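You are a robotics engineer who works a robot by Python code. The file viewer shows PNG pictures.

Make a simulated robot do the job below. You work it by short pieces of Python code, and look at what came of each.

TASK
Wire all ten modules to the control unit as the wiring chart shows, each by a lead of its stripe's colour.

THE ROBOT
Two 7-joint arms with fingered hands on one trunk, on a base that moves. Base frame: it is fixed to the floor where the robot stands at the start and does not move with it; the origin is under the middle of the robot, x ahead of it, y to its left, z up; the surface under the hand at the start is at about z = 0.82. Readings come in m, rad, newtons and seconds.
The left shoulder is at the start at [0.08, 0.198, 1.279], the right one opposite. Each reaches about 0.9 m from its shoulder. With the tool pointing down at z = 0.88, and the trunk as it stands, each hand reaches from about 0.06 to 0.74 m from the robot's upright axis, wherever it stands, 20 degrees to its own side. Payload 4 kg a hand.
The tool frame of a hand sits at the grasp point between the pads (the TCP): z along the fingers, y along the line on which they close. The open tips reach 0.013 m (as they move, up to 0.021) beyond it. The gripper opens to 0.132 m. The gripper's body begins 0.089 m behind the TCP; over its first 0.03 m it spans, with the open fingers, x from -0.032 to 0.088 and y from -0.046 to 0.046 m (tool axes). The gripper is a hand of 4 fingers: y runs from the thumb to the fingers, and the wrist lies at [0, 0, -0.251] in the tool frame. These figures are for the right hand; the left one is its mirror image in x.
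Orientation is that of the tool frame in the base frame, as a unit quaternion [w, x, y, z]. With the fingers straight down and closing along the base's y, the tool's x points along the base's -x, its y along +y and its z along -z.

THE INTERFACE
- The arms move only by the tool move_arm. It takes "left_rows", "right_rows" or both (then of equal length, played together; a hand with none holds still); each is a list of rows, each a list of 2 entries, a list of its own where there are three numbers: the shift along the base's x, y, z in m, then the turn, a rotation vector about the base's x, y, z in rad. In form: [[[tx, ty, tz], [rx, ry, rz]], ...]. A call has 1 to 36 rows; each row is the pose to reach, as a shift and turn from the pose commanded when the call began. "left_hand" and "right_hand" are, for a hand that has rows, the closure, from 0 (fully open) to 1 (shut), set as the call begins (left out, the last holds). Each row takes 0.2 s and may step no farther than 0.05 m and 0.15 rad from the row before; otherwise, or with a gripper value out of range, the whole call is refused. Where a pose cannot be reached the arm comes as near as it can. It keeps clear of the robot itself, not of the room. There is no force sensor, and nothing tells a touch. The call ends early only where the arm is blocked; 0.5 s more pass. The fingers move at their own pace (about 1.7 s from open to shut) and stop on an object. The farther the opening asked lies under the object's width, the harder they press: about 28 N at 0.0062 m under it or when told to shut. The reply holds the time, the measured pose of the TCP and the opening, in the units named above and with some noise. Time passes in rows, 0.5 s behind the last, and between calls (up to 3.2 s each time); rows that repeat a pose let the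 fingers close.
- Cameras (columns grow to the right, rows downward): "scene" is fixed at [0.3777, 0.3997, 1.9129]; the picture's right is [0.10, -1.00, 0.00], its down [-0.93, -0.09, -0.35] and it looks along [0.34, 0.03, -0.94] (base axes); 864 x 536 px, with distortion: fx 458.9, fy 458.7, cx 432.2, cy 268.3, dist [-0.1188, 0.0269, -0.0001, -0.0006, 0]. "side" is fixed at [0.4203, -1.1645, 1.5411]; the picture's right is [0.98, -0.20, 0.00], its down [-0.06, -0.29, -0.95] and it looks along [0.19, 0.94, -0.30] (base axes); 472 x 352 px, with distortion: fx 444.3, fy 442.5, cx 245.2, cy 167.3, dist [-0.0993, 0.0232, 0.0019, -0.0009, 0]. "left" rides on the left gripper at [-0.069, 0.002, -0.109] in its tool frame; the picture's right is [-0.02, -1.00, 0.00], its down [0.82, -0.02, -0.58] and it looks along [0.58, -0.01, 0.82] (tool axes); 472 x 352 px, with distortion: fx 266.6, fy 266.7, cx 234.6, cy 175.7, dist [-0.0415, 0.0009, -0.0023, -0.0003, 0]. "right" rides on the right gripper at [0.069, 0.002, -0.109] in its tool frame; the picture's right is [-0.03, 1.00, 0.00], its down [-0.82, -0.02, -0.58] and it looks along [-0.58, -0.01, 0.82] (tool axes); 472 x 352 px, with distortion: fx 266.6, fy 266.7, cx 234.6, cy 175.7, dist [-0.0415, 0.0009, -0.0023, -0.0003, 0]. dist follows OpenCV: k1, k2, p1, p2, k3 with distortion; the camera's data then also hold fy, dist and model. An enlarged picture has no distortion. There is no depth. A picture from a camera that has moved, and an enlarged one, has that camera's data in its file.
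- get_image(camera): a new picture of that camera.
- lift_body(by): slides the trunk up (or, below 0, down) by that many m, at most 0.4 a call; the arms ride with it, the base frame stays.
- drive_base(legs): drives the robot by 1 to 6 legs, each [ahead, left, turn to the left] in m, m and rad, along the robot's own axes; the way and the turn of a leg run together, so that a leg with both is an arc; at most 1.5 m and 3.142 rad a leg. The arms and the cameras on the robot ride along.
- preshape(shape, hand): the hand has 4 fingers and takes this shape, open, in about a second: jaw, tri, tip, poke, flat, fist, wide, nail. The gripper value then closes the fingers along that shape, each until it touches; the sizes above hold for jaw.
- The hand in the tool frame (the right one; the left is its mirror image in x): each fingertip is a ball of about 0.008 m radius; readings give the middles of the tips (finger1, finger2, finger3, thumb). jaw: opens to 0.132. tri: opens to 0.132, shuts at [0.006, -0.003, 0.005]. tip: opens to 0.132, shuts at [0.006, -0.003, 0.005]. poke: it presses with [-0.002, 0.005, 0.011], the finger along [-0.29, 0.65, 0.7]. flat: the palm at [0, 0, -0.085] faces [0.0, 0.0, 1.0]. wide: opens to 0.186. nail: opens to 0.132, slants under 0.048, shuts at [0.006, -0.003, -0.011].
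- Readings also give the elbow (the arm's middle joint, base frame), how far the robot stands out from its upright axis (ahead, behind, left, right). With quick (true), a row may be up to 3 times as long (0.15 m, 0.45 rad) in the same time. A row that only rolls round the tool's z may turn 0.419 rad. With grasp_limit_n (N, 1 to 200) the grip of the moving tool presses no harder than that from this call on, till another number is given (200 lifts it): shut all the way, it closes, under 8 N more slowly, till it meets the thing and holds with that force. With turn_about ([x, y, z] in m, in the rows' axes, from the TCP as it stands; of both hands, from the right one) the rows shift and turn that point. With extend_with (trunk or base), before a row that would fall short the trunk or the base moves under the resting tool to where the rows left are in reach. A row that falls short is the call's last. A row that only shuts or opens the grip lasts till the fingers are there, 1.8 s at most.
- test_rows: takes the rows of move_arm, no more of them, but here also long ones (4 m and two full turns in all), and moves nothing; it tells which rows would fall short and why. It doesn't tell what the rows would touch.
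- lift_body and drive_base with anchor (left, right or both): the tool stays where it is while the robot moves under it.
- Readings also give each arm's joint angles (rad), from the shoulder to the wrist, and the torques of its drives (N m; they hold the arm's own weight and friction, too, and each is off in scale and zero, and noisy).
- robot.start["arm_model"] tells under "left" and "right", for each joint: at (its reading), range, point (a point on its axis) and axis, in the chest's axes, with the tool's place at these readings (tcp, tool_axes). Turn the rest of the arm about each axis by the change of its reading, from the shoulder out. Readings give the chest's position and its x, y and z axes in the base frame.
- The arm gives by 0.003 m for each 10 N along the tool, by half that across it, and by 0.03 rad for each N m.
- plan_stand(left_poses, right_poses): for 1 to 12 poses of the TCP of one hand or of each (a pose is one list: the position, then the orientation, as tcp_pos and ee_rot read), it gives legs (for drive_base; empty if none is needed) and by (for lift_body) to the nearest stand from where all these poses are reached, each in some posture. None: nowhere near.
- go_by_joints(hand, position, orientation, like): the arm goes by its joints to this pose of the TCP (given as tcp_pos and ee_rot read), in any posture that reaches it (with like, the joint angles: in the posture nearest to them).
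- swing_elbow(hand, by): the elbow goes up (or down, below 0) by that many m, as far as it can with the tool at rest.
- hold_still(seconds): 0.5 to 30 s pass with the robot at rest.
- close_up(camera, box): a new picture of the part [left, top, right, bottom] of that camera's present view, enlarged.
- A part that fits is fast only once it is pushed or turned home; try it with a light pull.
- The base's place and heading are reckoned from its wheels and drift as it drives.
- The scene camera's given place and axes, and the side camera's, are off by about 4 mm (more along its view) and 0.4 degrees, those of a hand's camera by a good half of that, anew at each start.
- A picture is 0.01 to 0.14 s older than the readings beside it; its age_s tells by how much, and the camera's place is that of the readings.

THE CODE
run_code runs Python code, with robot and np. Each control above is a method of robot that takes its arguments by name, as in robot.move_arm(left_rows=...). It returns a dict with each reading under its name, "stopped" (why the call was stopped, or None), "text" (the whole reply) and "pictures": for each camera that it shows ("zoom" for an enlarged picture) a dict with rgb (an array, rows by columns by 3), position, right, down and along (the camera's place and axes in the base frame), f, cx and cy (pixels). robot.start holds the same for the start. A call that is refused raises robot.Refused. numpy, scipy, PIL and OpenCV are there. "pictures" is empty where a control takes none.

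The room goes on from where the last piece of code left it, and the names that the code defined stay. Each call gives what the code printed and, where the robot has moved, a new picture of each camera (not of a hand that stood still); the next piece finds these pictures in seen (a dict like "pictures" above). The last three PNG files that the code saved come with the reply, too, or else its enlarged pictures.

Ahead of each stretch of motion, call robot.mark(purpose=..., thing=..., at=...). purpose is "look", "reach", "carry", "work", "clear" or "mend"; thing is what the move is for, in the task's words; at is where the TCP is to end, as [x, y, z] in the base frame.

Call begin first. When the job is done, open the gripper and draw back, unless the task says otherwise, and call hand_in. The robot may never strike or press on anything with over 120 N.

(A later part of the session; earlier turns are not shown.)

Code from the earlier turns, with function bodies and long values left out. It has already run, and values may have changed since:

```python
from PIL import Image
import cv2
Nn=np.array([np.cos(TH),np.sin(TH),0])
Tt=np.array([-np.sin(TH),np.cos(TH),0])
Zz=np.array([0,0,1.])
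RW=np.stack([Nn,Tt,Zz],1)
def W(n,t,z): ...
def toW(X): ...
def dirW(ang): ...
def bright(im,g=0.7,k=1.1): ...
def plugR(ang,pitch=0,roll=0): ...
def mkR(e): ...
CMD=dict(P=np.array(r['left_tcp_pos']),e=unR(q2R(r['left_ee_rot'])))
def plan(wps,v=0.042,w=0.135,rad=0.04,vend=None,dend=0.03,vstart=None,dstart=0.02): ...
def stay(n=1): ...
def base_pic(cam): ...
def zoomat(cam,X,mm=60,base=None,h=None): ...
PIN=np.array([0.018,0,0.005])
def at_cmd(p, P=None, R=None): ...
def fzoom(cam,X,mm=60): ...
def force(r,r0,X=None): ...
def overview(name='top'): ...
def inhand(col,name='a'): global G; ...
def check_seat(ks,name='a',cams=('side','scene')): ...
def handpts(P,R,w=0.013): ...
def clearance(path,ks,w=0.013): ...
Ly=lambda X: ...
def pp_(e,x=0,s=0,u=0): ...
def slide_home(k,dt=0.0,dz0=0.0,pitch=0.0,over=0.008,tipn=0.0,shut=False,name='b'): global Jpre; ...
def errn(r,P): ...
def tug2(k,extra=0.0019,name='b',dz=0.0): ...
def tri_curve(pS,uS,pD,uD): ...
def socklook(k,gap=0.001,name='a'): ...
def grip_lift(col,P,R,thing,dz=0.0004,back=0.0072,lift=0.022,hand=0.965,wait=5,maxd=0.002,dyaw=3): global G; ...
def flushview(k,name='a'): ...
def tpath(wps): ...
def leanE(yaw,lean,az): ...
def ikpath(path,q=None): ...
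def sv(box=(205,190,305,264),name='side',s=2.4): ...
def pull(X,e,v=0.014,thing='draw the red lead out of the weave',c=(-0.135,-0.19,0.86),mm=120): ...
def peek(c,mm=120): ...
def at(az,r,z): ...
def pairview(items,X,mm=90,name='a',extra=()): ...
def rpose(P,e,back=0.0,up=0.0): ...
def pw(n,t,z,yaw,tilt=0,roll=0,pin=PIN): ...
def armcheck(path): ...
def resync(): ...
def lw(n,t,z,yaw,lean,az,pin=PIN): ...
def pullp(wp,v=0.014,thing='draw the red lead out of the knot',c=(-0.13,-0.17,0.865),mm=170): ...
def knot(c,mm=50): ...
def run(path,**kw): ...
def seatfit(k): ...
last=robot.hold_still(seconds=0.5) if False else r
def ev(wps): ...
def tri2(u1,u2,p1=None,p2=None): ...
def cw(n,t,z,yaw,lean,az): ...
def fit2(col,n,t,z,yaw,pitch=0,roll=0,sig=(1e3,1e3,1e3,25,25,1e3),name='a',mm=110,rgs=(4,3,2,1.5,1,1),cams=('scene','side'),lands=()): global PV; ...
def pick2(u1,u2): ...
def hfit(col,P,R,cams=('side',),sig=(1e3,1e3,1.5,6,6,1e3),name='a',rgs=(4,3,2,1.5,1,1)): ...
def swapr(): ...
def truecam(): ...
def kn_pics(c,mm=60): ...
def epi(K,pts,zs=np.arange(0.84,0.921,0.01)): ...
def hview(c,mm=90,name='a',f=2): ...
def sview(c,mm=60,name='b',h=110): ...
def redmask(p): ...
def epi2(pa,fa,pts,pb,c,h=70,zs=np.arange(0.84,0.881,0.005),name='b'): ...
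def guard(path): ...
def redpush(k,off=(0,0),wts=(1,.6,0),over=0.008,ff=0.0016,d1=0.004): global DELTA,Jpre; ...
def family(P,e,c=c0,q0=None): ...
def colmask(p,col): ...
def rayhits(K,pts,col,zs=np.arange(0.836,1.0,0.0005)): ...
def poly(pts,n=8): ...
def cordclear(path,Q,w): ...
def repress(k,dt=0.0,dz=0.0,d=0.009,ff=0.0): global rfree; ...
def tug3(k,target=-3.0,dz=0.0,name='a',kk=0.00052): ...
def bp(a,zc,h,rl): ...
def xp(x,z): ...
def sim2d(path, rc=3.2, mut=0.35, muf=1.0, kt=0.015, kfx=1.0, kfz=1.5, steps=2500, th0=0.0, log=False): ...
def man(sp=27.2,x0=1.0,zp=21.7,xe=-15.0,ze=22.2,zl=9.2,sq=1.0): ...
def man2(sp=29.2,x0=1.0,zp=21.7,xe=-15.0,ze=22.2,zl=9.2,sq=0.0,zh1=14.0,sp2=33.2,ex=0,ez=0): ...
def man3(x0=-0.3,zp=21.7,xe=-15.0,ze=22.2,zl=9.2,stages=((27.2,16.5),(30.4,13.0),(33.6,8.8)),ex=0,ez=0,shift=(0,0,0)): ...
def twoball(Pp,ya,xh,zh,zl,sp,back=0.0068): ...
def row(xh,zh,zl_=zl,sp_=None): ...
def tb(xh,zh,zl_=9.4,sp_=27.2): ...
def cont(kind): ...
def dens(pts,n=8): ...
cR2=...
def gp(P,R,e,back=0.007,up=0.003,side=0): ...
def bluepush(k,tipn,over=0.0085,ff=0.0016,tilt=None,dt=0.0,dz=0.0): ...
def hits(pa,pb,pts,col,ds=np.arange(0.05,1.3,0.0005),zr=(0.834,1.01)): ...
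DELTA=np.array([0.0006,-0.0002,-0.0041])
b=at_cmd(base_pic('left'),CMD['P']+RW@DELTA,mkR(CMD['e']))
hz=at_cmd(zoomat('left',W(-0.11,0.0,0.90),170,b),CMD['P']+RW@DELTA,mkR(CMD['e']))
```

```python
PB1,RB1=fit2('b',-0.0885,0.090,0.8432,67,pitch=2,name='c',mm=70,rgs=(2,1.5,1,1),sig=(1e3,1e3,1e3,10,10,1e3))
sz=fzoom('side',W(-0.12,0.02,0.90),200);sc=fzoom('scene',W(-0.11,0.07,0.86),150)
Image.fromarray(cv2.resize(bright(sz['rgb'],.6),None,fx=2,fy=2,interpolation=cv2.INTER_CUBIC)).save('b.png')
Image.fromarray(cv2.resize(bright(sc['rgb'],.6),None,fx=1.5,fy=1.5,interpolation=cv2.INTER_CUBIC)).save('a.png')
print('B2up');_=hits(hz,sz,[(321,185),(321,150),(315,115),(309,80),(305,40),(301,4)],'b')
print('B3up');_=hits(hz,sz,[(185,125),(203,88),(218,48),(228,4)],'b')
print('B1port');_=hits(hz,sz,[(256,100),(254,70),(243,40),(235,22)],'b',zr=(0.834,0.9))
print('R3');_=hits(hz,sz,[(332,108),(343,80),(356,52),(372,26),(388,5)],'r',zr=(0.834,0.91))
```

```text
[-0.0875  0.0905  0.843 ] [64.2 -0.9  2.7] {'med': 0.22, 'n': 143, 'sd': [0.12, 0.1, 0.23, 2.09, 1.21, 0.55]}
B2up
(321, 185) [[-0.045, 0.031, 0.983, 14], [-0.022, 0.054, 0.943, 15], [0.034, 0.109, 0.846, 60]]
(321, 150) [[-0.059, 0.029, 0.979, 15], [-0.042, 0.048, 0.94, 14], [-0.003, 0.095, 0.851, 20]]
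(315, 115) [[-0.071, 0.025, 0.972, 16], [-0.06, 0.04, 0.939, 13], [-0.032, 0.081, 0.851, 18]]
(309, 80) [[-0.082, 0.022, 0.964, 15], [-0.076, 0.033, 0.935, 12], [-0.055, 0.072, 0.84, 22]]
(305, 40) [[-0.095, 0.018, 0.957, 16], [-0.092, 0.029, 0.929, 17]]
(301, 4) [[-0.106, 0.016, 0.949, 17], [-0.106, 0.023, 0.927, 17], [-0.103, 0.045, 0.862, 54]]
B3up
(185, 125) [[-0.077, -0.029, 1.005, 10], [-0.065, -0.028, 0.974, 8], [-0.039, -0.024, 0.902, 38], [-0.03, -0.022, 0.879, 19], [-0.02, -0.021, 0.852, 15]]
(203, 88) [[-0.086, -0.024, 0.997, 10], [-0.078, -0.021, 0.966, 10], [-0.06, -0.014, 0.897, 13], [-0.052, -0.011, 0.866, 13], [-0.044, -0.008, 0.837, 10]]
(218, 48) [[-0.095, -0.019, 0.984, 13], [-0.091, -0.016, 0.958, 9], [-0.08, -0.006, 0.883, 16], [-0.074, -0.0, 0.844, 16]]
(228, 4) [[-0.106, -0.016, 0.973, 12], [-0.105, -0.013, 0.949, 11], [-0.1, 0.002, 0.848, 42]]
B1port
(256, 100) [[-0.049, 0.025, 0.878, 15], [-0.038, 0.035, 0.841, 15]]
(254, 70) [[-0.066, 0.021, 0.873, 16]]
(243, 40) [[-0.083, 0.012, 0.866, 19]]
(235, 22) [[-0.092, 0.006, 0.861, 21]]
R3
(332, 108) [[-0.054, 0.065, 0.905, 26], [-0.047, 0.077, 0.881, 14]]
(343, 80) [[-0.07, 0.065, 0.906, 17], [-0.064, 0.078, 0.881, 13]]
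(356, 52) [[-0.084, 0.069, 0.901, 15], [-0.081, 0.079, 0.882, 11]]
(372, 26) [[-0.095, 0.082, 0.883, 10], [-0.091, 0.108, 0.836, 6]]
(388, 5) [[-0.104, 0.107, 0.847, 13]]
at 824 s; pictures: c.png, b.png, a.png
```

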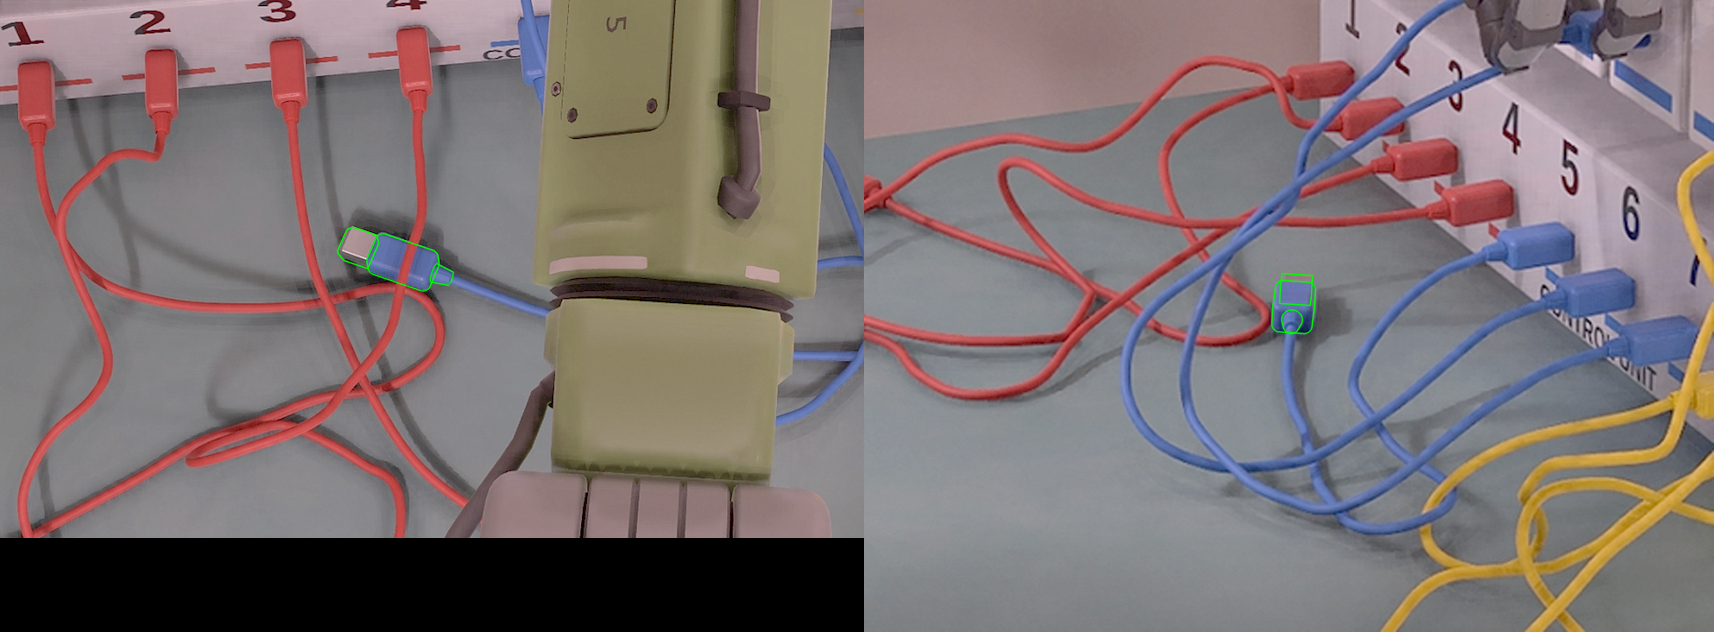

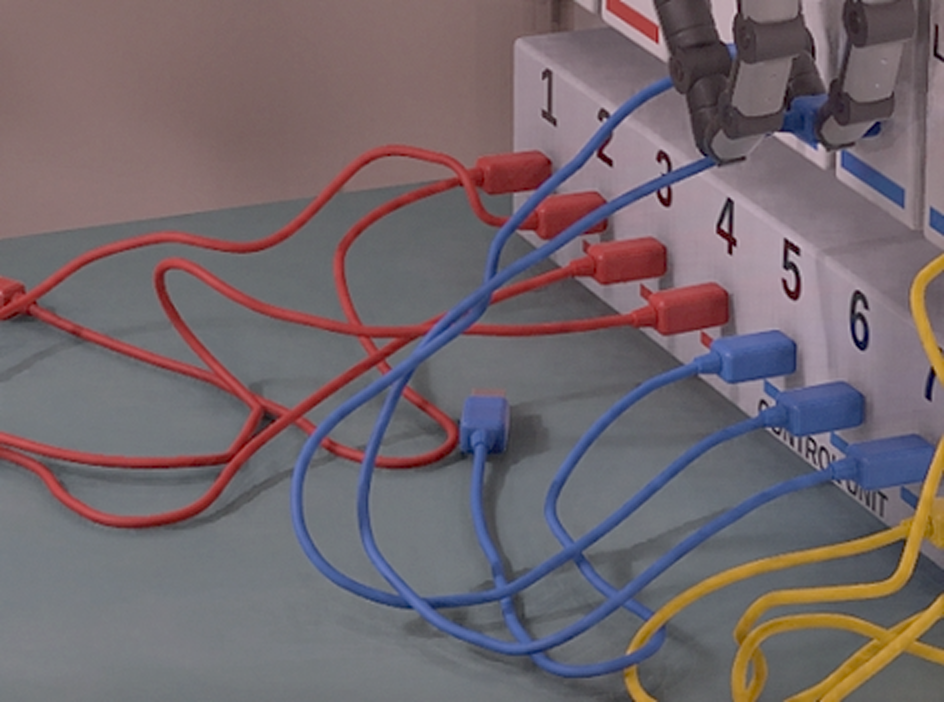

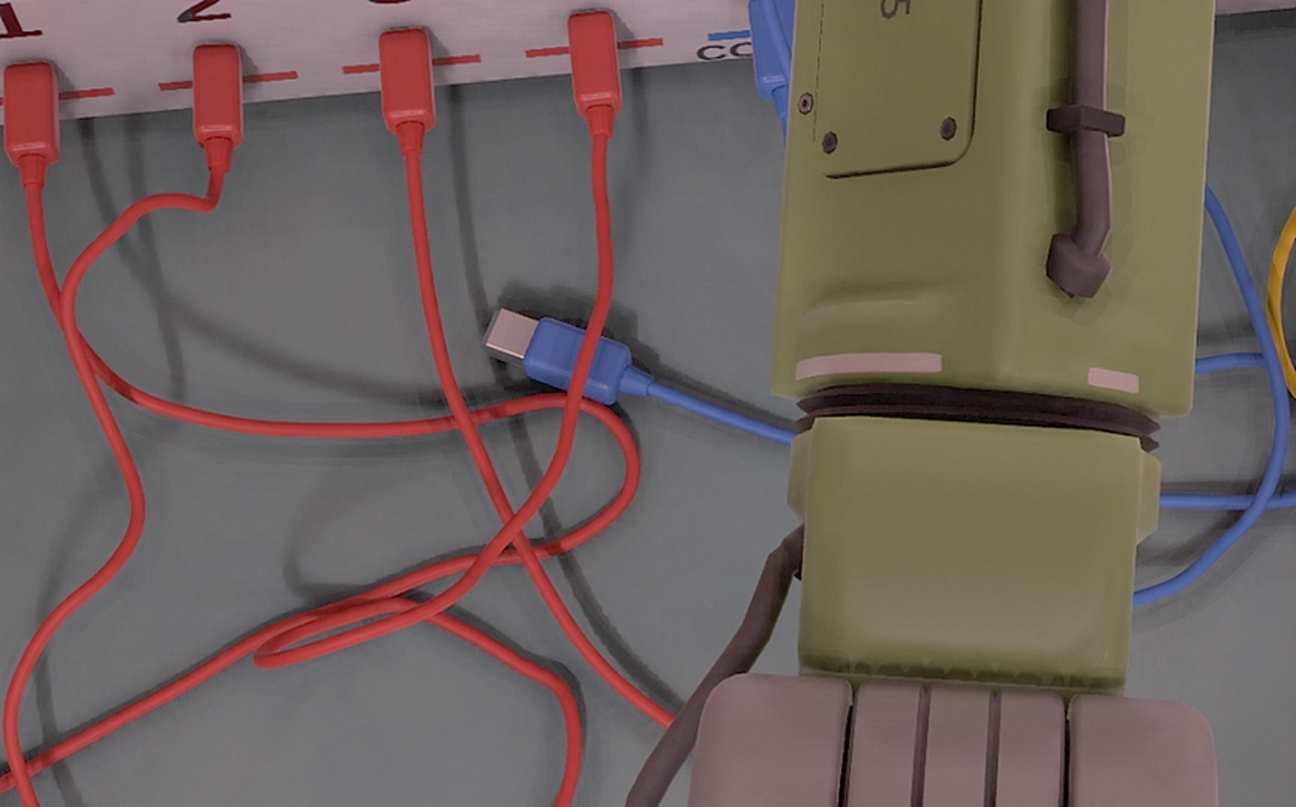

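```python
cB2n=dens([(-0.036,0.032,0.985),(-0.045,0.031,0.983),(-0.059,0.029,0.979),(-0.071,0.025,0.972)])
cB2f=dens([(-0.071,0.025,0.972),(-0.082,0.022,0.964),(-0.095,0.018,0.957),(-0.106,0.016,0.949),(-0.122,0.013,0.940),(-0.128,0.009,0.925),(-0.16,-0.002,0.91),(-0.19,-0.015,0.89),(-0.195,-0.03,0.865)])
cB3=dens([(-0.036,-0.032,0.985),(-0.065,-0.028,0.974),(-0.091,-0.016,0.958),(-0.105,-0.013,0.949),(-0.13,-0.002,0.928),(-0.155,0.003,0.9),(-0.17,-0.015,0.875),(-0.175,-0.05,0.862)])
cB1p=dens([(-0.036,0.026,0.881),(-0.049,0.025,0.878),(-0.066,0.021,0.873),(-0.083,0.012,0.866),(-0.092,0.006,0.861),(-0.103,-0.01,0.852)])
cR3n=dens([(-0.034,0.078,0.881),(-0.047,0.077,0.881),(-0.064,0.078,0.881)])
cR3f=dens([(-0.064,0.078,0.881),(-0.081,0.079,0.882),(-0.095,0.082,0.883),(-0.115,0.088,0.884),(-0.135,0.097,0.885),(-0.150,0.107,0.887),(-0.163,0.118,0.889),(-0.173,0.131,0.894),(-0.179,0.147,0.897)])
CS=dict(B2n=cB2n,B2f=cB2f,B3=cB3,B1p=cB1p,R3n=cR3n,R3f=cR3f,R2=cR2)
def rep(p,w=0.018): return {k:float(cordclear(p,c,w)[0]) for k,c in CS.items()}
for e in ([65,0,0],[65,-4,0],[65,-8,0],[58,-4,0],[58,-8,0],[72,-4,0],[65,-4,5],[65,-4,-5],[60,-6,5]):
    Pg,eg=gp(PB1,RB1,e,back=0.008,up=0.001);p=np.r_[Pg,eg][None];print(e,rep(p),{k:v[0] for k,v in clearance(p,[4,5,'RADIO'],0.018).items()})
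```

```text
[65, 0, 0] {'B2n': -2.8, 'B2f': -4.7, 'B3': 7.7, 'B1p': -2.0, 'R3n': -2.4, 'R3f': -8.6, 'R2': 5.3} {4: np.float64(-0.7), 5: np.float64(-7.5), 'RADIO': np.float64(-1.4)}
[65, -4, 0] {'B2n': 1.5, 'B2f': 1.6, 'B3': 13.9, 'B1p': 0.4, 'R3n': -4.7, 'R3f': -5.8, 'R2': 4.2} {4: np.float64(-2.9), 5: np.float64(-4.7), 'RADIO': np.float64(-1.6)}
[65, -8, 0] {'B2n': 7.8, 'B2f': 7.5, 'B3': 21.2, 'B1p': 2.8, 'R3n': -7.0, 'R3f': -3.0, 'R2': 2.9} {4: np.float64(-5.0), 5: np.float64(-2.0), 'RADIO': np.float64(5.4)}
[58, -4, 0] {'B2n': 0.9, 'B2f': 0.0, 'B3': 20.1, 'B1p': 0.5, 'R3n': 0.2, 'R3f': -0.2, 'R2': 1.0} {4: np.float64(1.8), 5: np.float64(-4.3), 'RADIO': np.float64(1.2)}
[58, -8, 0] {'B2n': 6.1, 'B2f': 6.3, 'B3': 26.6, 'B1p': 2.4, 'R3n': -2.0, 'R3f': 2.6, 'R2': -0.1} {4: np.float64(-0.3), 5: np.float64(-2.7), 'RADIO': np.float64(4.0)}
[72, -4, 0] {'B2n': 3.7, 'B2f': -1.2, 'B3': 8.0, 'B1p': 1.8, 'R3n': -9.7, 'R3f': -11.3, 'R2': 7.6} {4: np.float64(-7.8), 5: np.float64(-1.5), 'RADIO': np.float64(-1.2)}
[65, -4, 5] {'B2n': -6.3, 'B2f': -2.4, 'B3': 7.5, 'B1p': -3.0, 'R3n': -2.6, 'R3f': -5.7, 'R2': 5.9} {4: np.float64(-0.7), 5: np.float64(-7.3), 'RADIO': np.float64(-8.2)}
[65, -4, -5] {'B2n': 8.0, 'B2f': 7.3, 'B3': 19.6, 'B1p': 3.4, 'R3n': -6.1, 'R3f': -6.8, 'R2': 2.2} {4: np.float64(-4.6), 5: np.float64(-1.4), 'RADIO': np.float64(10.5)}
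[60, -6, 5] {'B2n': -4.0, 'B2f': 1.2, 'B3': 15.0, 'B1p': -2.3, 'R3n': 0.0, 'R3f': -0.8, 'R2': 3.3} {4: np.float64(2.1), 5: np.float64(-8.0), 'RADIO': np.float64(-7.0)}
at 824 s; pictures: none, as the robot has not moved
```

```python
Pg,eg=gp(PB1,RB1,[59,-6,-2],back=0.008,up=0.001);pin0=Pg+mkR(eg)@PIN
print(rep(np.r_[Pg,eg][None]))
ALL=np.concatenate(list(CS.values())+[dens([(0,0.078,0.881),(-0.034,0.078,0.881)]),dens([(0,0.032,0.986),(-0.036,0.032,0.986)])])
def mc(pin,e,w=0.0175):
    P=pin-mkR(e)@PIN;C,rc=handpts(P+RW@DELTA,mkR(e),w);return (np.linalg.norm(C[:,None]-ALL[None],axis=2)-rc[:,None]-0.003).min()*1e3
for h in (0.01,0.02,0.03,0.04,0.05,0.06,0.075,0.09,0.11,0.13):
    best=[]
    for dn in (-0.02,-0.012,-0.006,0):
        for dt in (-0.018,-0.012,-0.006,0,0.006,0.012,0.02,0.03):
            e=eg.copy();m=mc(pin0+h*Zz+dn*Nn+dt*Tt,e);best.append((round(m,1),dn,dt))
    best.sort(reverse=True);print(h,best[:4],'straight',round(mc(pin0+h*Zz,eg),1))
```

```text
{'B2n': 6.2, 'B2f': 6.0, 'B3': 24.8, 'B1p': 2.7, 'R3n': -2.4, 'R3f': 0.4, 'R2': 0.0}
0.01 [(np.float64(-3.5), 0, 0), (np.float64(-3.5), -0.006, 0), (np.float64(-5.7), -0.02, 0.03), (np.float64(-5.7), -0.02, -0.018)] straight -3.5
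0.02 [(np.float64(-4.6), -0.006, 0), (np.float64(-4.7), 0, 0), (np.float64(-4.7), -0.012, 0.02), (np.float64(-5.2), -0.006, 0.02)] straight -4.7
0.03 [(np.float64(-1.5), -0.012, 0.02), (np.float64(-3.1), -0.02, 0.02), (np.float64(-3.4), -0.006, 0.02), (np.float64(-4.4), -0.02, 0.03)] straight -6.7
0.04 [(np.float64(1.5), -0.012, 0.02), (np.float64(0.1), -0.006, 0.02), (np.float64(-0.4), -0.02, 0.02), (np.float64(-2.1), 0, 0.02)] straight -6.9
0.05 [(np.float64(6.0), -0.012, 0.02), (np.float64(5.4), -0.006, 0.02), (np.float64(4.2), -0.02, 0.02), (np.float64(4.0), 0, 0.02)] straight -0.2
0.06 [(np.float64(13.7), -0.012, 0.02), (np.float64(13.6), -0.006, 0.02), (np.float64(12.8), 0, 0.02), (np.float64(12.3), -0.02, 0.02)] straight -2.2
0.075 [(np.float64(25.6), -0.02, 0.03), (np.float64(24.2), -0.012, 0.03), (np.float64(22.8), -0.006, 0.03), (np.float64(21.6), 0, 0.03)] straight -6.5
0.09 [(np.float64(28.4), -0.02, 0.03), (np.float64(25.0), -0.012, 0.03), (np.float64(22.6), -0.006, 0.03), (np.float64(20.7), 0, 0.03)] straight -5.6
0.11 [(np.float64(35.1), -0.02, 0.03), (np.float64(31.3), -0.012, 0.03), (np.float64(28.5), -0.006, 0.03), (np.float64(27.0), -0.02, 0.02)] straight 1.4
0.13 [(np.float64(42.4), -0.02, 0.03), (np.float64(38.4), -0.012, 0.03), (np.float64(35.5), -0.006, 0.03), (np.float64(35.2), -0.02, 0.02)] straight 13.0
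at 824 s; pictures: none, as the robot has not moved
```

```python
Pg,eg=gp(PB1,RB1,[62,-6,-2],back=0.008,up=0.001);pin0=Pg+mkR(eg)@PIN
def wp(dn,dt,h,e): e=np.array(e,float);return (pin0+dn*Nn+dt*Tt+h*Zz-mkR(e)@PIN,e)
c=toW(CMD['P']);e0=CMD['e'].copy()
wps=[(CMD['P']+0.003*Nn+0.016*Zz,e0),(W(c[0]-0.025,c[1]+0.02,c[2]+0.035),e0+[4,-2,0]),wp(-0.015,-0.005,0.16,[58,-18,-3]),wp(-0.006,-0.008,0.10,[66,-22,-4]),wp(-0.005,-0.019,0.058,[67,-22,-4]),wp(-0.005,-0.019,0.034,[67,-20,-4]),wp(-0.003,-0.013,0.021,[65,-14,-3])]
path=np.r_[[np.r_[CMD['P']+0.003*Nn,e0]]*2,plan(wps,rad=0.025,vstart=0.012,dstart=0.012,vend=0.01,dend=0.035)]
print(len(path),guard(path))
cR3=np.r_[cR3n,cR3f]
def side(p,c):
    L=(c-(p[:3]+RW@DELTA))@mkR(p[3:]);m=(L[:,2]<0.014)&(np.abs(L[:,1])<0.016+np.clip(0.005-L[:,2],0,0.035)+0.01)
    return (round(L[m,0].min()*1e3),round(L[m,0].max()*1e3)) if m.any() else None
for p in np.r_[path[3:],[np.r_[Pg,eg]]]:
    print(np.round(np.r_[toW(p[:3]+RW@DELTA+mkR(p[3:])@PIN),p[3:]],3),list(rep(p,0.015).values()),'R3x',side(p,cR3),'B2x',side(p,np.r_[cB2n,cB2f]))
```

```text
21 (np.float64(0.0962), 12, np.float64(-2.47), np.float64(-0.59), np.float64(0.24))
[-0.019 -0.032  0.995  0.824  2.15  -0.27 ] [28.6, 34.2, 7.0, 109.8, 134.8, 135.5, 174.8] R3x None B2x None
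[-0.022 -0.028  1.006  1.521  1.802 -0.27 ] [35.1, 39.9, 15.9, 119.8, 142.2, 142.5, 181.2] R3x None B2x None
[-0.045 -0.009  1.021  6.568 -0.397 -0.375] [32.8, 43.0, 25.3, 129.2, 144.4, 145.7, 180.1] R3x None B2x None
[-0.055  0.005  1.02  13.946 -2.964 -0.739] [27.9, 37.1, 31.7, 128.1, 137.7, 138.0, 170.0] R3x None B2x None
[-0.063  0.018  1.017 21.324 -5.482 -1.117] [26.6, 33.1, 39.0, 127.4, 131.1, 130.8, 160.8] R3x None B2x None
[-0.071  0.031  1.014 28.686 -7.995 -1.495] [25.5, 31.8, 47.4, 124.7, 125.8, 124.4, 152.9] R3x None B2x None
[ -0.08    0.043   1.012  36.035 -10.503  -1.872] [23.1, 28.5, 53.1, 123.6, 122.3, 119.0, 146.3] R3x None B2x None
[ -0.088   0.055   1.009  43.369 -13.006  -2.249] [27.0, 30.8, 58.6, 124.0, 120.6, 114.4, 140.9] R3x None B2x None
[ -0.097   0.067   1.007  50.689 -15.504  -2.625] [35.2, 37.9, 64.8, 126.0, 117.5, 110.5, 136.4] R3x None B2x None
[ -0.104   0.077   0.997  57.927 -18.123  -3.065] [39.1, 42.3, 65.8, 122.4, 108.4, 100.5, 126.7] R3x None B2x None
[ -0.099   0.076   0.959  64.02  -21.003  -3.751] [11.1, 11.1, 45.1, 87.7, 69.5, 61.6, 91.0] R3x None B2x None
[ -0.096   0.07    0.922  66.528 -21.999  -4.   ] [-3.8, -2.5, 34.1, 55.3, 35.7, 26.7, 63.2] R3x None B2x (-46, -21)
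[ -0.096   0.065   0.899  66.947 -21.543  -4.   ] [0.1, 1.2, 31.3, 37.4, 19.8, 8.8, 49.0] R3x (37, 40) B2x (-59, -25)
[ -0.096   0.065   0.884  66.931 -20.336  -3.965] [5.2, 5.3, 33.8, 24.5, 11.6, 0.4, 38.8] R3x (31, 44) B2x (-68, -29)
[ -0.095   0.066   0.875  66.442 -18.389  -3.721] [8.0, 7.9, 36.9, 17.5, 6.9, -5.1, 31.9] R3x (27, 43) B2x (-77, -30)
[ -0.095   0.068   0.87   65.683 -16.05   -3.342] [7.9, 8.8, 40.1, 13.5, 3.9, -8.8, 26.8] R3x (23, 42) B2x (-83, -30)
[ -0.094   0.07    0.866  65.171 -14.512  -3.085] [6.1, 7.6, 42.1, 11.1, 2.6, -11.5, 23.8] R3x (20, 41) B2x (-90, -29)
[ -0.094   0.07    0.865  65.    -14.     -3.   ] [5.6, 6.8, 42.8, 10.2, 2.2, -12.1, 22.8] R3x (20, 42) B2x (-91, -28)
[-0.091  0.083  0.844 62.    -6.    -2.   ] [6.3, 6.3, 22.2, 4.7, -5.8, -2.1, 3.1] R3x (5, 36) B2x (-129, -28)
at 824 s; pictures: none, as the robot has not moved
```

```python
wps=[(CMD['P']+0.003*Nn+0.016*Zz,e0),(W(c[0]-0.025,c[1]+0.02,c[2]+0.035),e0+[4,-2,0]),wp(-0.015,-0.002,0.16,[58,-18,-3]),wp(-0.007,0.0,0.10,[66,-23,-4]),wp(-0.005,-0.018,0.056,[67,-23,-4]),wp(-0.005,-0.019,0.034,[67,-20,-4]),wp(-0.003,-0.013,0.021,[65,-14,-3])]
path=np.r_[[np.r_[CMD['P']+0.003*Nn,e0]]*2,plan(wps,rad=0.025,vstart=0.012,dstart=0.012,vend=0.01,dend=0.035)]
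for p in path[12:]: print(np.round(np.r_[toW(p[:3]+RW@DELTA+mkR(p[3:])@PIN),p[3:]],3),list(rep(p,0.016).values()),'R3x',side(p,cR3),'B2x',side(p,np.r_[cB2n,cB2f]))
robot.mark(purpose='clear',thing='the seated CAMERA plug',at=path[4,:3].tolist())
robot.mark(purpose='reach',thing='blue plug of the lead in port 5',at=Pg.tolist())
r=run(path,hand=0.875)
DELTA=np.array([0.0006,-0.0002,-0.0041])
Pc,Rc=hfit('b',PB1,RB1,sig=(1e3,1e3,0.6,4,3,4),cams=())
sview((-0.09,0.06,0.90),130,'b',h=130)
```

```text
[ -0.104   0.08    0.997  58.104 -18.319  -3.079] [40.9, 43.0, 67.7, 122.9, 107.6, 99.7, 125.1] R3x None B2x None
[ -0.1     0.083   0.958  64.134 -21.823  -3.765] [14.5, 14.7, 51.0, 89.8, 68.2, 60.3, 87.5] R3x None B2x None
[ -0.097   0.074   0.921  66.522 -22.999  -4.   ] [0.5, 2.4, 38.2, 57.2, 33.9, 24.8, 59.7] R3x None B2x (-50, -27)
[ -0.096   0.066   0.899  66.932 -22.402  -4.   ] [2.0, 3.2, 32.8, 37.7, 18.7, 7.6, 47.5] R3x (35, 39) B2x (-58, -28)
[ -0.096   0.065   0.884  66.945 -20.715  -3.972] [5.6, 5.9, 34.1, 24.3, 11.3, 0.1, 38.2] R3x (31, 43) B2x (-68, -30)
[ -0.095   0.066   0.875  66.451 -18.453  -3.725] [8.0, 7.9, 36.9, 16.9, 7.0, -5.1, 31.6] R3x (27, 43) B2x (-77, -30)
[ -0.095   0.068   0.87   65.686 -16.057  -3.343] [8.0, 8.7, 40.1, 12.9, 4.1, -8.8, 26.5] R3x (23, 42) B2x (-83, -30)
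[ -0.094   0.07    0.866  65.171 -14.514  -3.086] [6.1, 7.6, 42.2, 10.4, 2.9, -11.5, 23.4] R3x (20, 41) B2x (-90, -29)
[ -0.094   0.07    0.865  65.    -14.     -3.   ] [5.6, 6.8, 42.9, 9.6, 2.6, -12.0, 22.5] R3x (20, 42) B2x (-91, -28)
t 828.8 stop None W [-0.0998  0.0566  0.8784] e [ 65.1  -13.97  -2.91] err mm [ 2.11  0.81 -0.36] w 0.0175 q [0.59, -0.037, 1.051, 0.476, 0.855, -1.927, 0.051] cz 1.4073
[-0.0867  0.0887  0.8434] [63.9  0.1  3.4] {'med': 0.49, 'n': 94, 'sd': [0.12, 0.21, 0.56, 0.87, 2.47, 0.22]}
pinch in plug [-6.89  1.72  0.96]
at 829 s; pictures: scene, left, side, a.png, b.png
```

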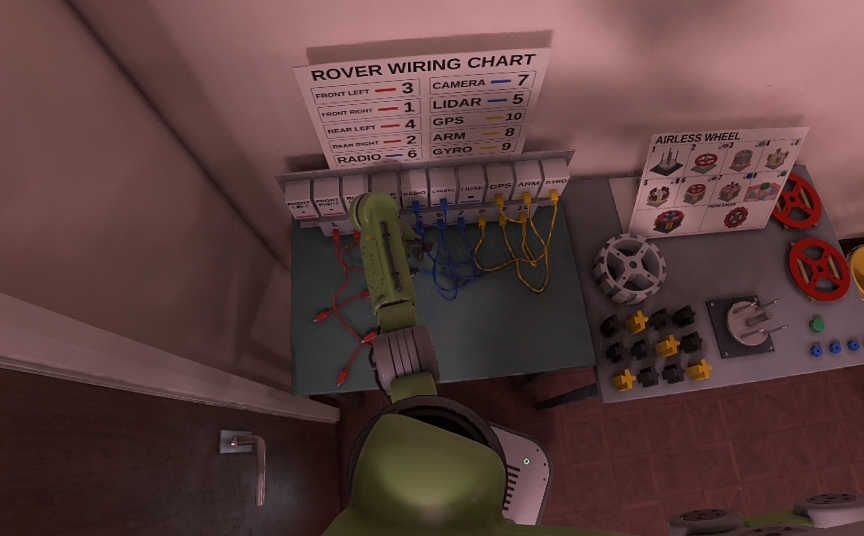

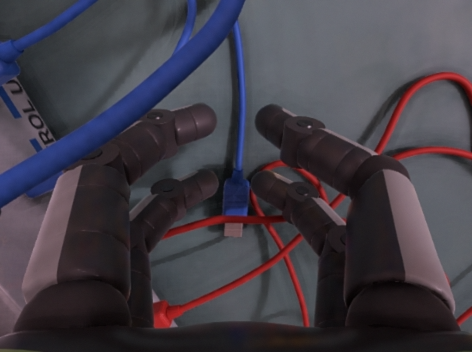

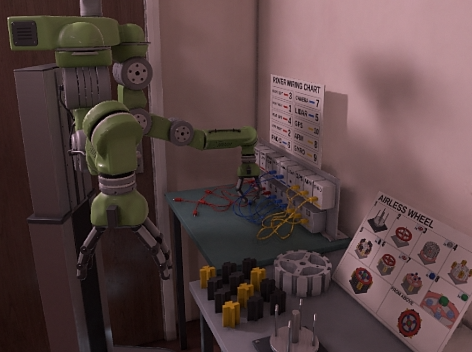

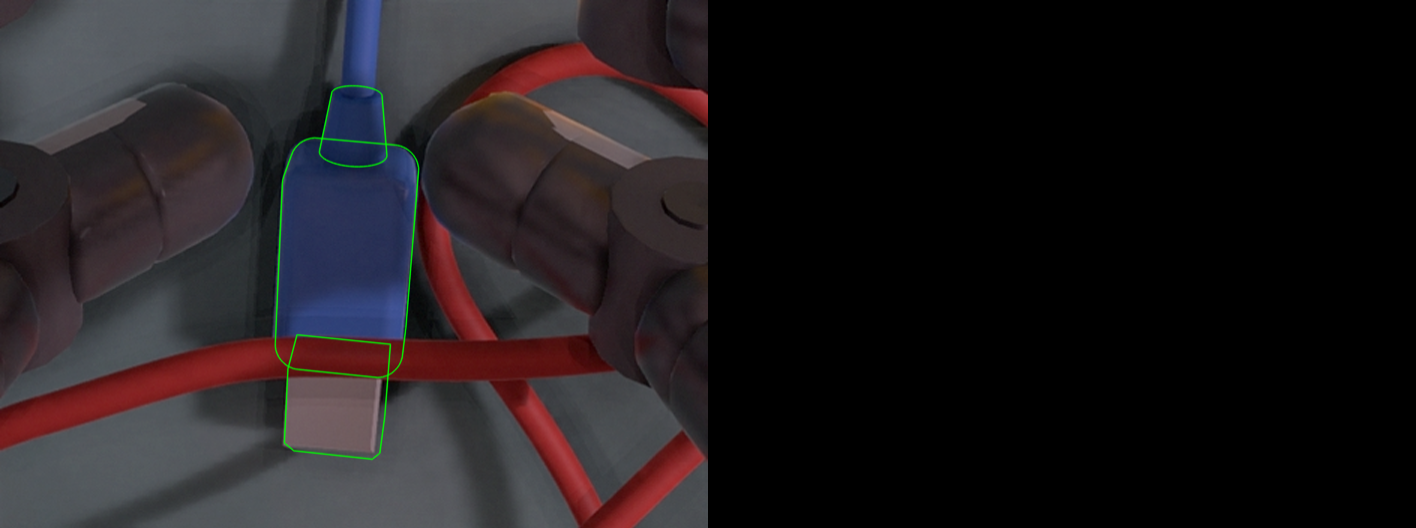

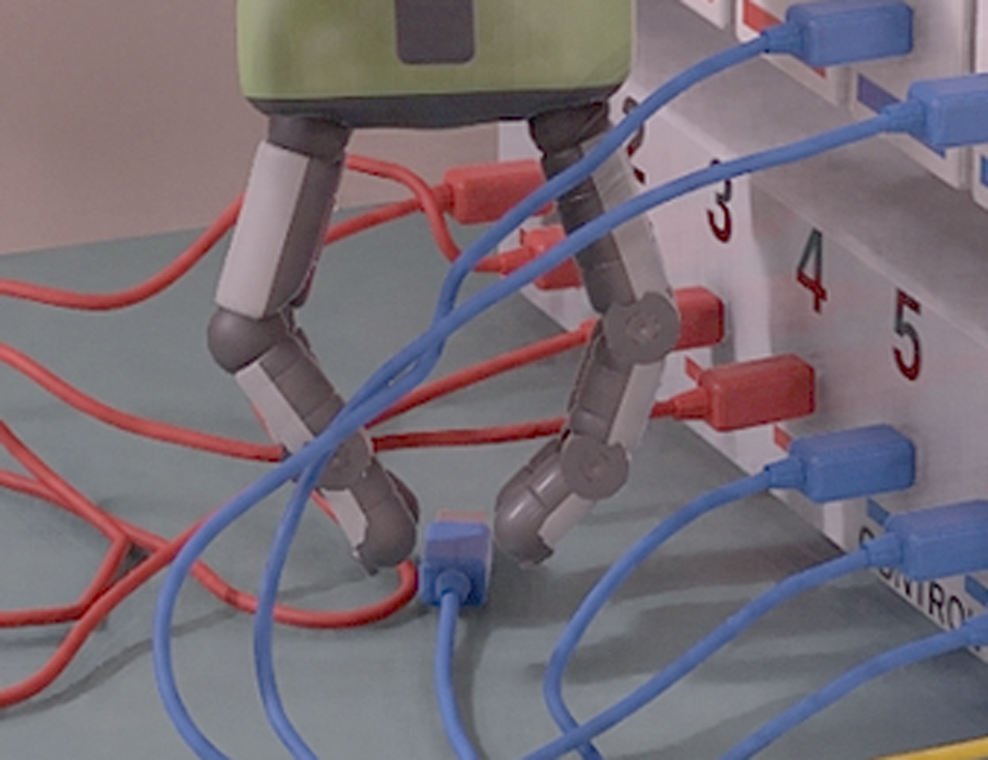

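```python
Ptrue=Pc+RW@DELTA
Pg,eg=gp(Ptrue,Rc,[62,-5,1],back=0.0085,up=0.002)
Pg=Pg-0.0006*Nn
print(toW(Pg+RW@DELTA+mkR(eg)@PIN),rep(np.r_[Pg,eg][None],0.0185))
pin1=Pg+mkR(eg)@PIN;em=np.array([63,-8,0.])
path=plan([(pin1+0.012*Zz-0.003*dirW(64)-mkR(em)@PIN,em),(Pg,eg)],v=0.008,w=0.06,rad=0.01,vend=0.005,dend=0.006)
r0=last
r=run(np.r_[stay(1),path],hand=0.85);print(force(r,r0,CMD['P']))
Pc,Rc=hfit('b',Ptrue,Rc,sig=(1e3,1e3,0.6,4,3,4),cams=())
sview((-0.09,0.06,0.90),130,'b',h=130)
```

```text
[-0.0909  0.0812  0.8454] {'B2n': -1.0, 'B2f': -1.0, 'B3': 16.8, 'B1p': -1.7, 'R3n': -0.6, 'R3f': -4.4, 'R2': 5.1}
t 830.9 stop None W [-0.0989  0.0676  0.8568] e [62.14 -4.77  0.7 ] err mm [0.8  1.63 0.76] w 0.0201 q [0.518, -0.023, 0.967, 0.534, 0.658, -1.861, 0.033] cz 1.4073
(array([-0.1,  0.5, -0.5]), 2.5)
[-0.0863  0.0883  0.8455] [62.6 10.1  2.5] {'med': 0.8, 'n': 141, 'sd': [0.15, 0.3, 0.45, 0.67, 2.0, 0.19]}
pinch in plug [-8.33  0.88  1.33]
at 831 s; pictures: scene, left, side, a.png, b.png
```

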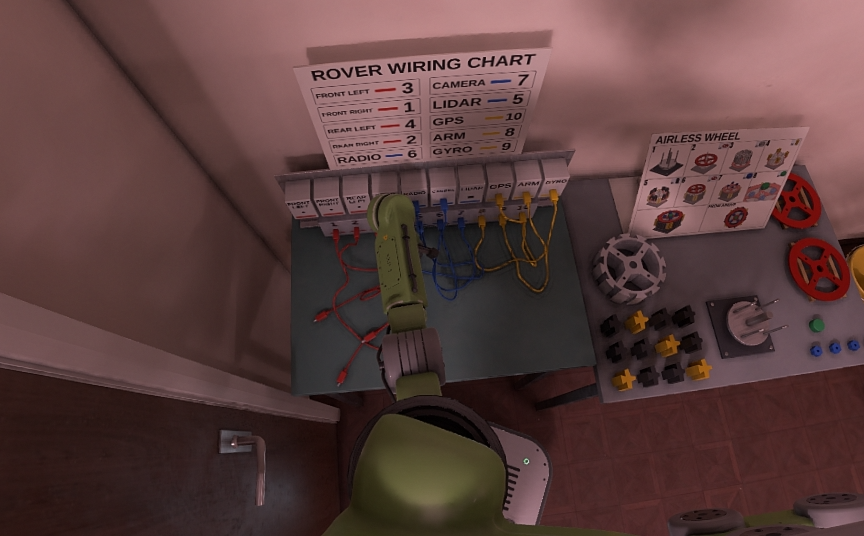

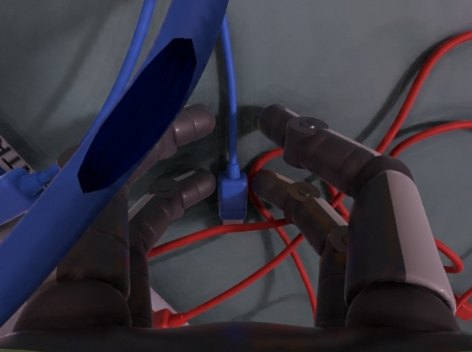

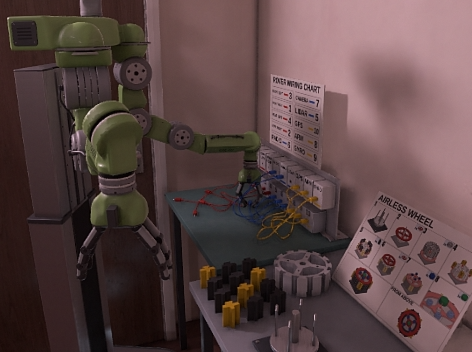

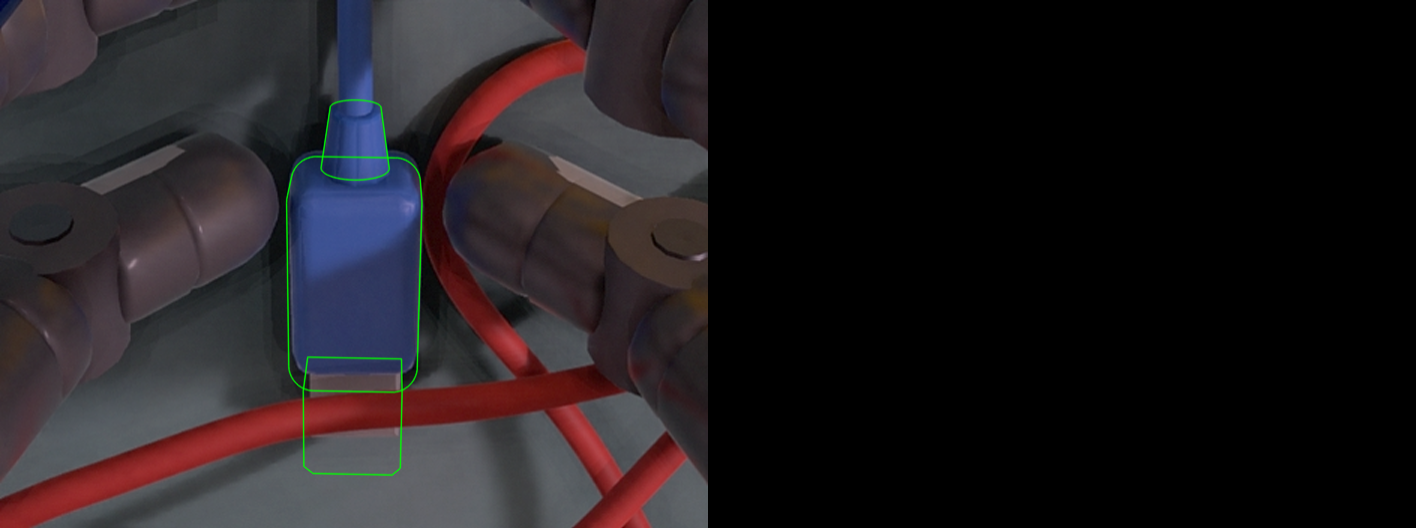

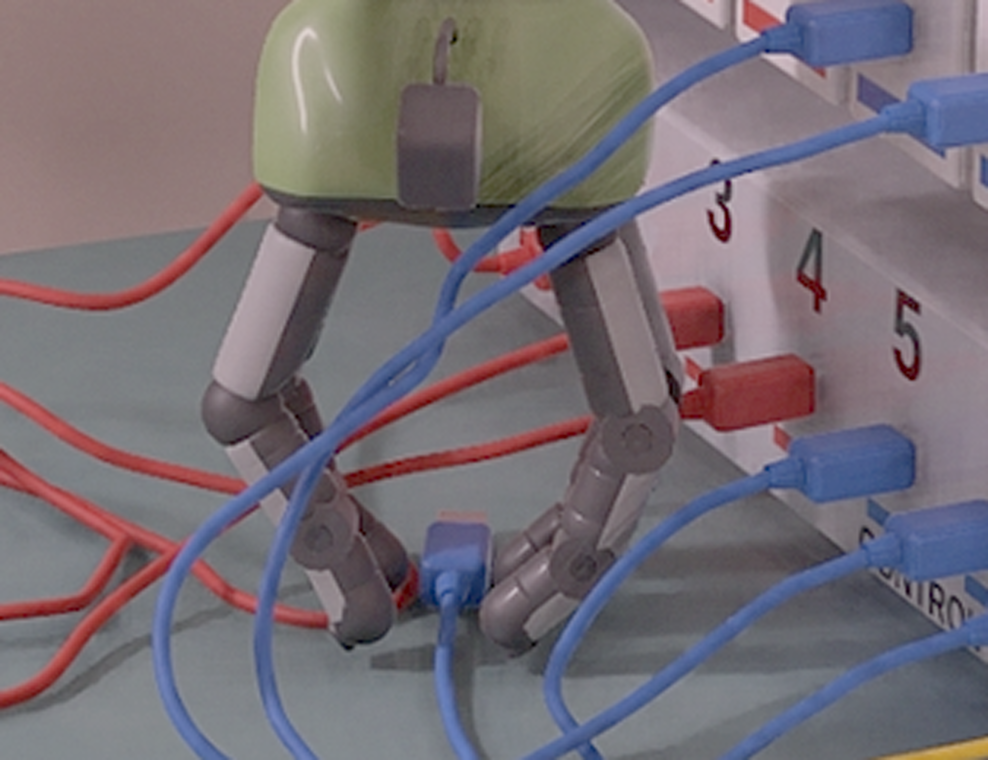

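```python
e=CMD['e'].copy();bk=-dirW(64);Pd=CMD['P']+0.0003*Zz
Pc=Ptrue-RW@DELTA
G=((mkR(e).T@(Pc-Pd))*[1,0,1]-[0,0,0.0005],mkR(e).T@plugR(e[0],0,1))
robot.mark(purpose='carry',thing='blue plug of the lead in port 5',at=(Pd-0.03*Nn+0.012*Zz).tolist())
rows=np.r_[np.tile(np.r_[Pd,e],(5,1)),[np.r_[Pd+a*bk-c_*Nn+b_*Zz,e+[y_,-y_*0.4,0]] for a,c_,b_,y_ in ((0.001,0,0.003,0),(0.005,0.003,0.008,2),(0.009,0.010,0.011,5),(0.010,0.018,0.012,8))]]
print(guard(rows),rep(rows[-1:],0.013))
r=run(rows,hand=0.965);inhand('b')
sview((-0.11,0.05,0.89),130,'b',h=130)
```

```text
(np.float64(0.0886), 8, np.float64(-1.92), np.float64(0.03), np.float64(0.18)) {'B2n': 8.7, 'B2f': 1.8, 'B3': 33.0, 'B1p': 13.9, 'R3n': 7.0, 'R3f': -1.0, 'R2': 19.5}
t 834.0 stop None W [-0.1206  0.058   0.8696] e [69.75 -8.19  0.82] err mm [1.49 1.08 1.26] w 0.0055 q [0.534, -0.147, 1.096, 0.557, 0.747, -1.925, 0.183] cz 1.4073
G [26.93  0.62  7.67] ypr [ 0.17 -5.69 -0.01] {'med': 0.29, 'n': 81, 'sd': [0.11, 0.32, 0.58, 0.91, 1.2, 0.16]} [[-0.0182, 0.0098, 0.0052], [0.0183, 0.0134, 0.0059], [0.0186, -0.013, 0.006], [-0.0185, -0.0095, 0.0045]]
at 834 s; pictures: scene, left, side, a.png, b.png
```

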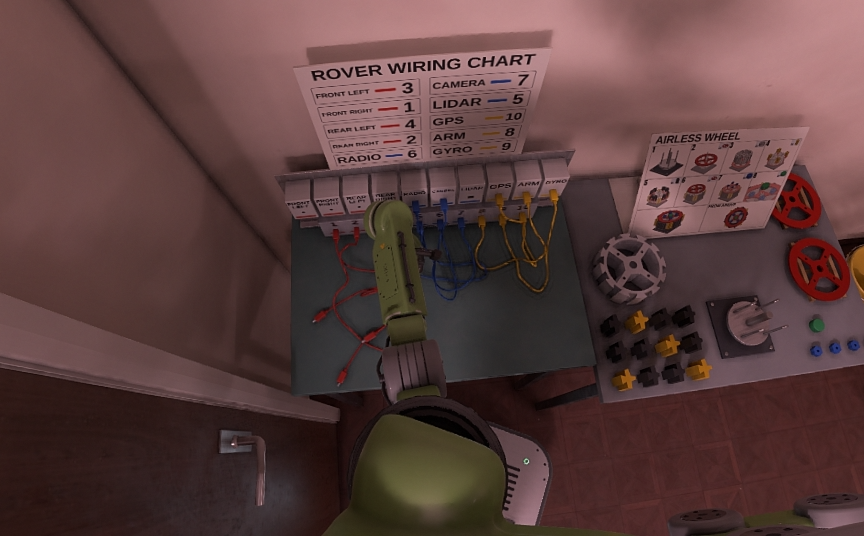

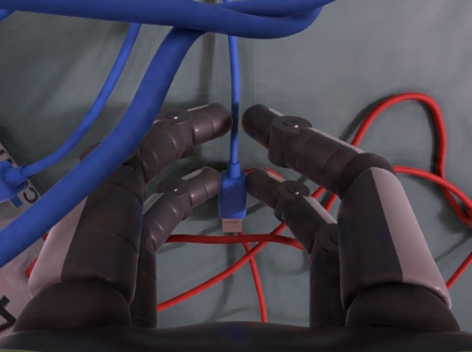

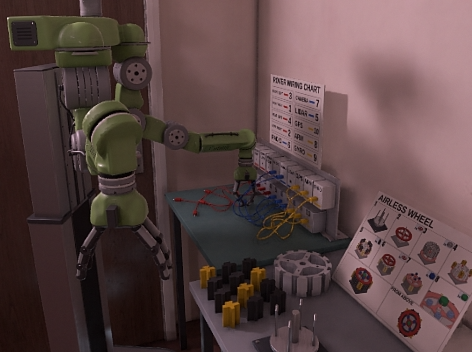

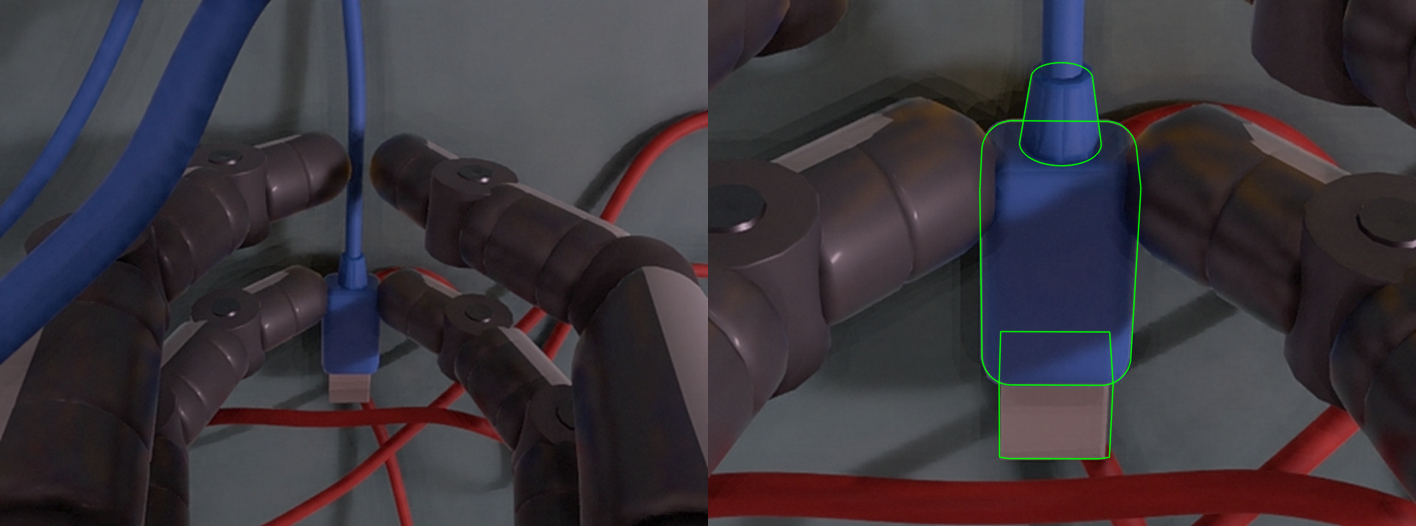

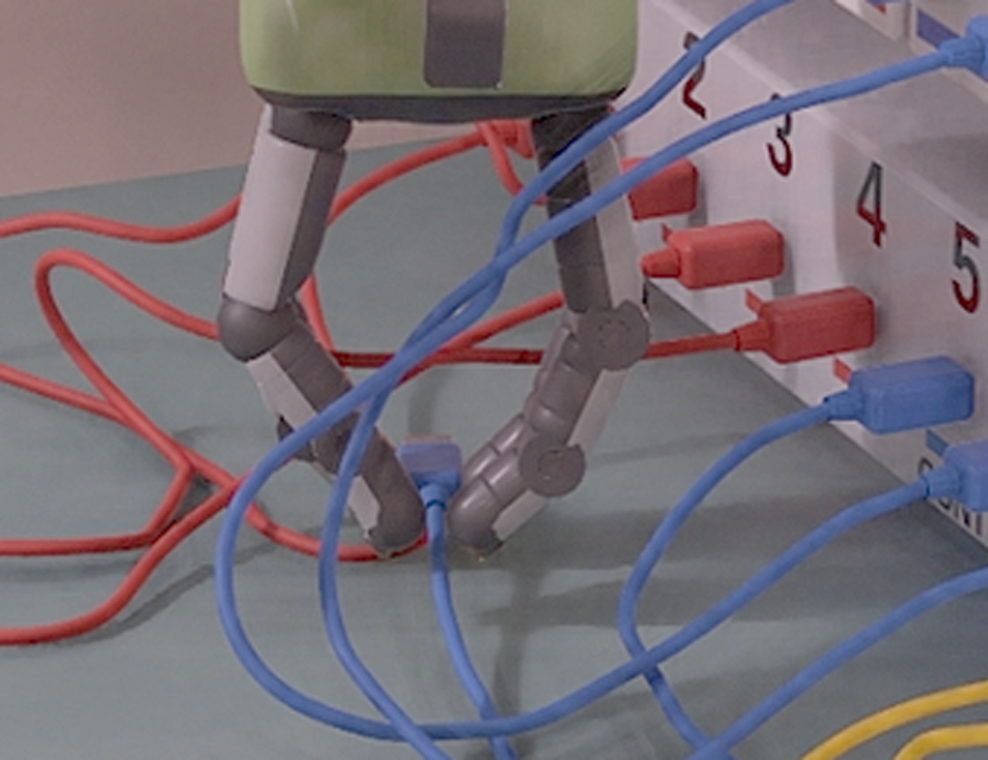

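```python
sz=fzoom('side',W(-0.14,-0.05,0.88),200);sc=fzoom('scene',W(-0.15,-0.06,0.86),150)
Image.fromarray(cv2.resize(bright(sz['rgb'],.6),None,fx=2,fy=2,interpolation=cv2.INTER_CUBIC)).save('b.png')
Image.fromarray(cv2.resize(bright(sc['rgb'],.6),None,fx=1.5,fy=1.5,interpolation=cv2.INTER_CUBIC)).save('a.png')
overview()
```

```text
at 834 s; pictures: b.png, a.png, top.png
```

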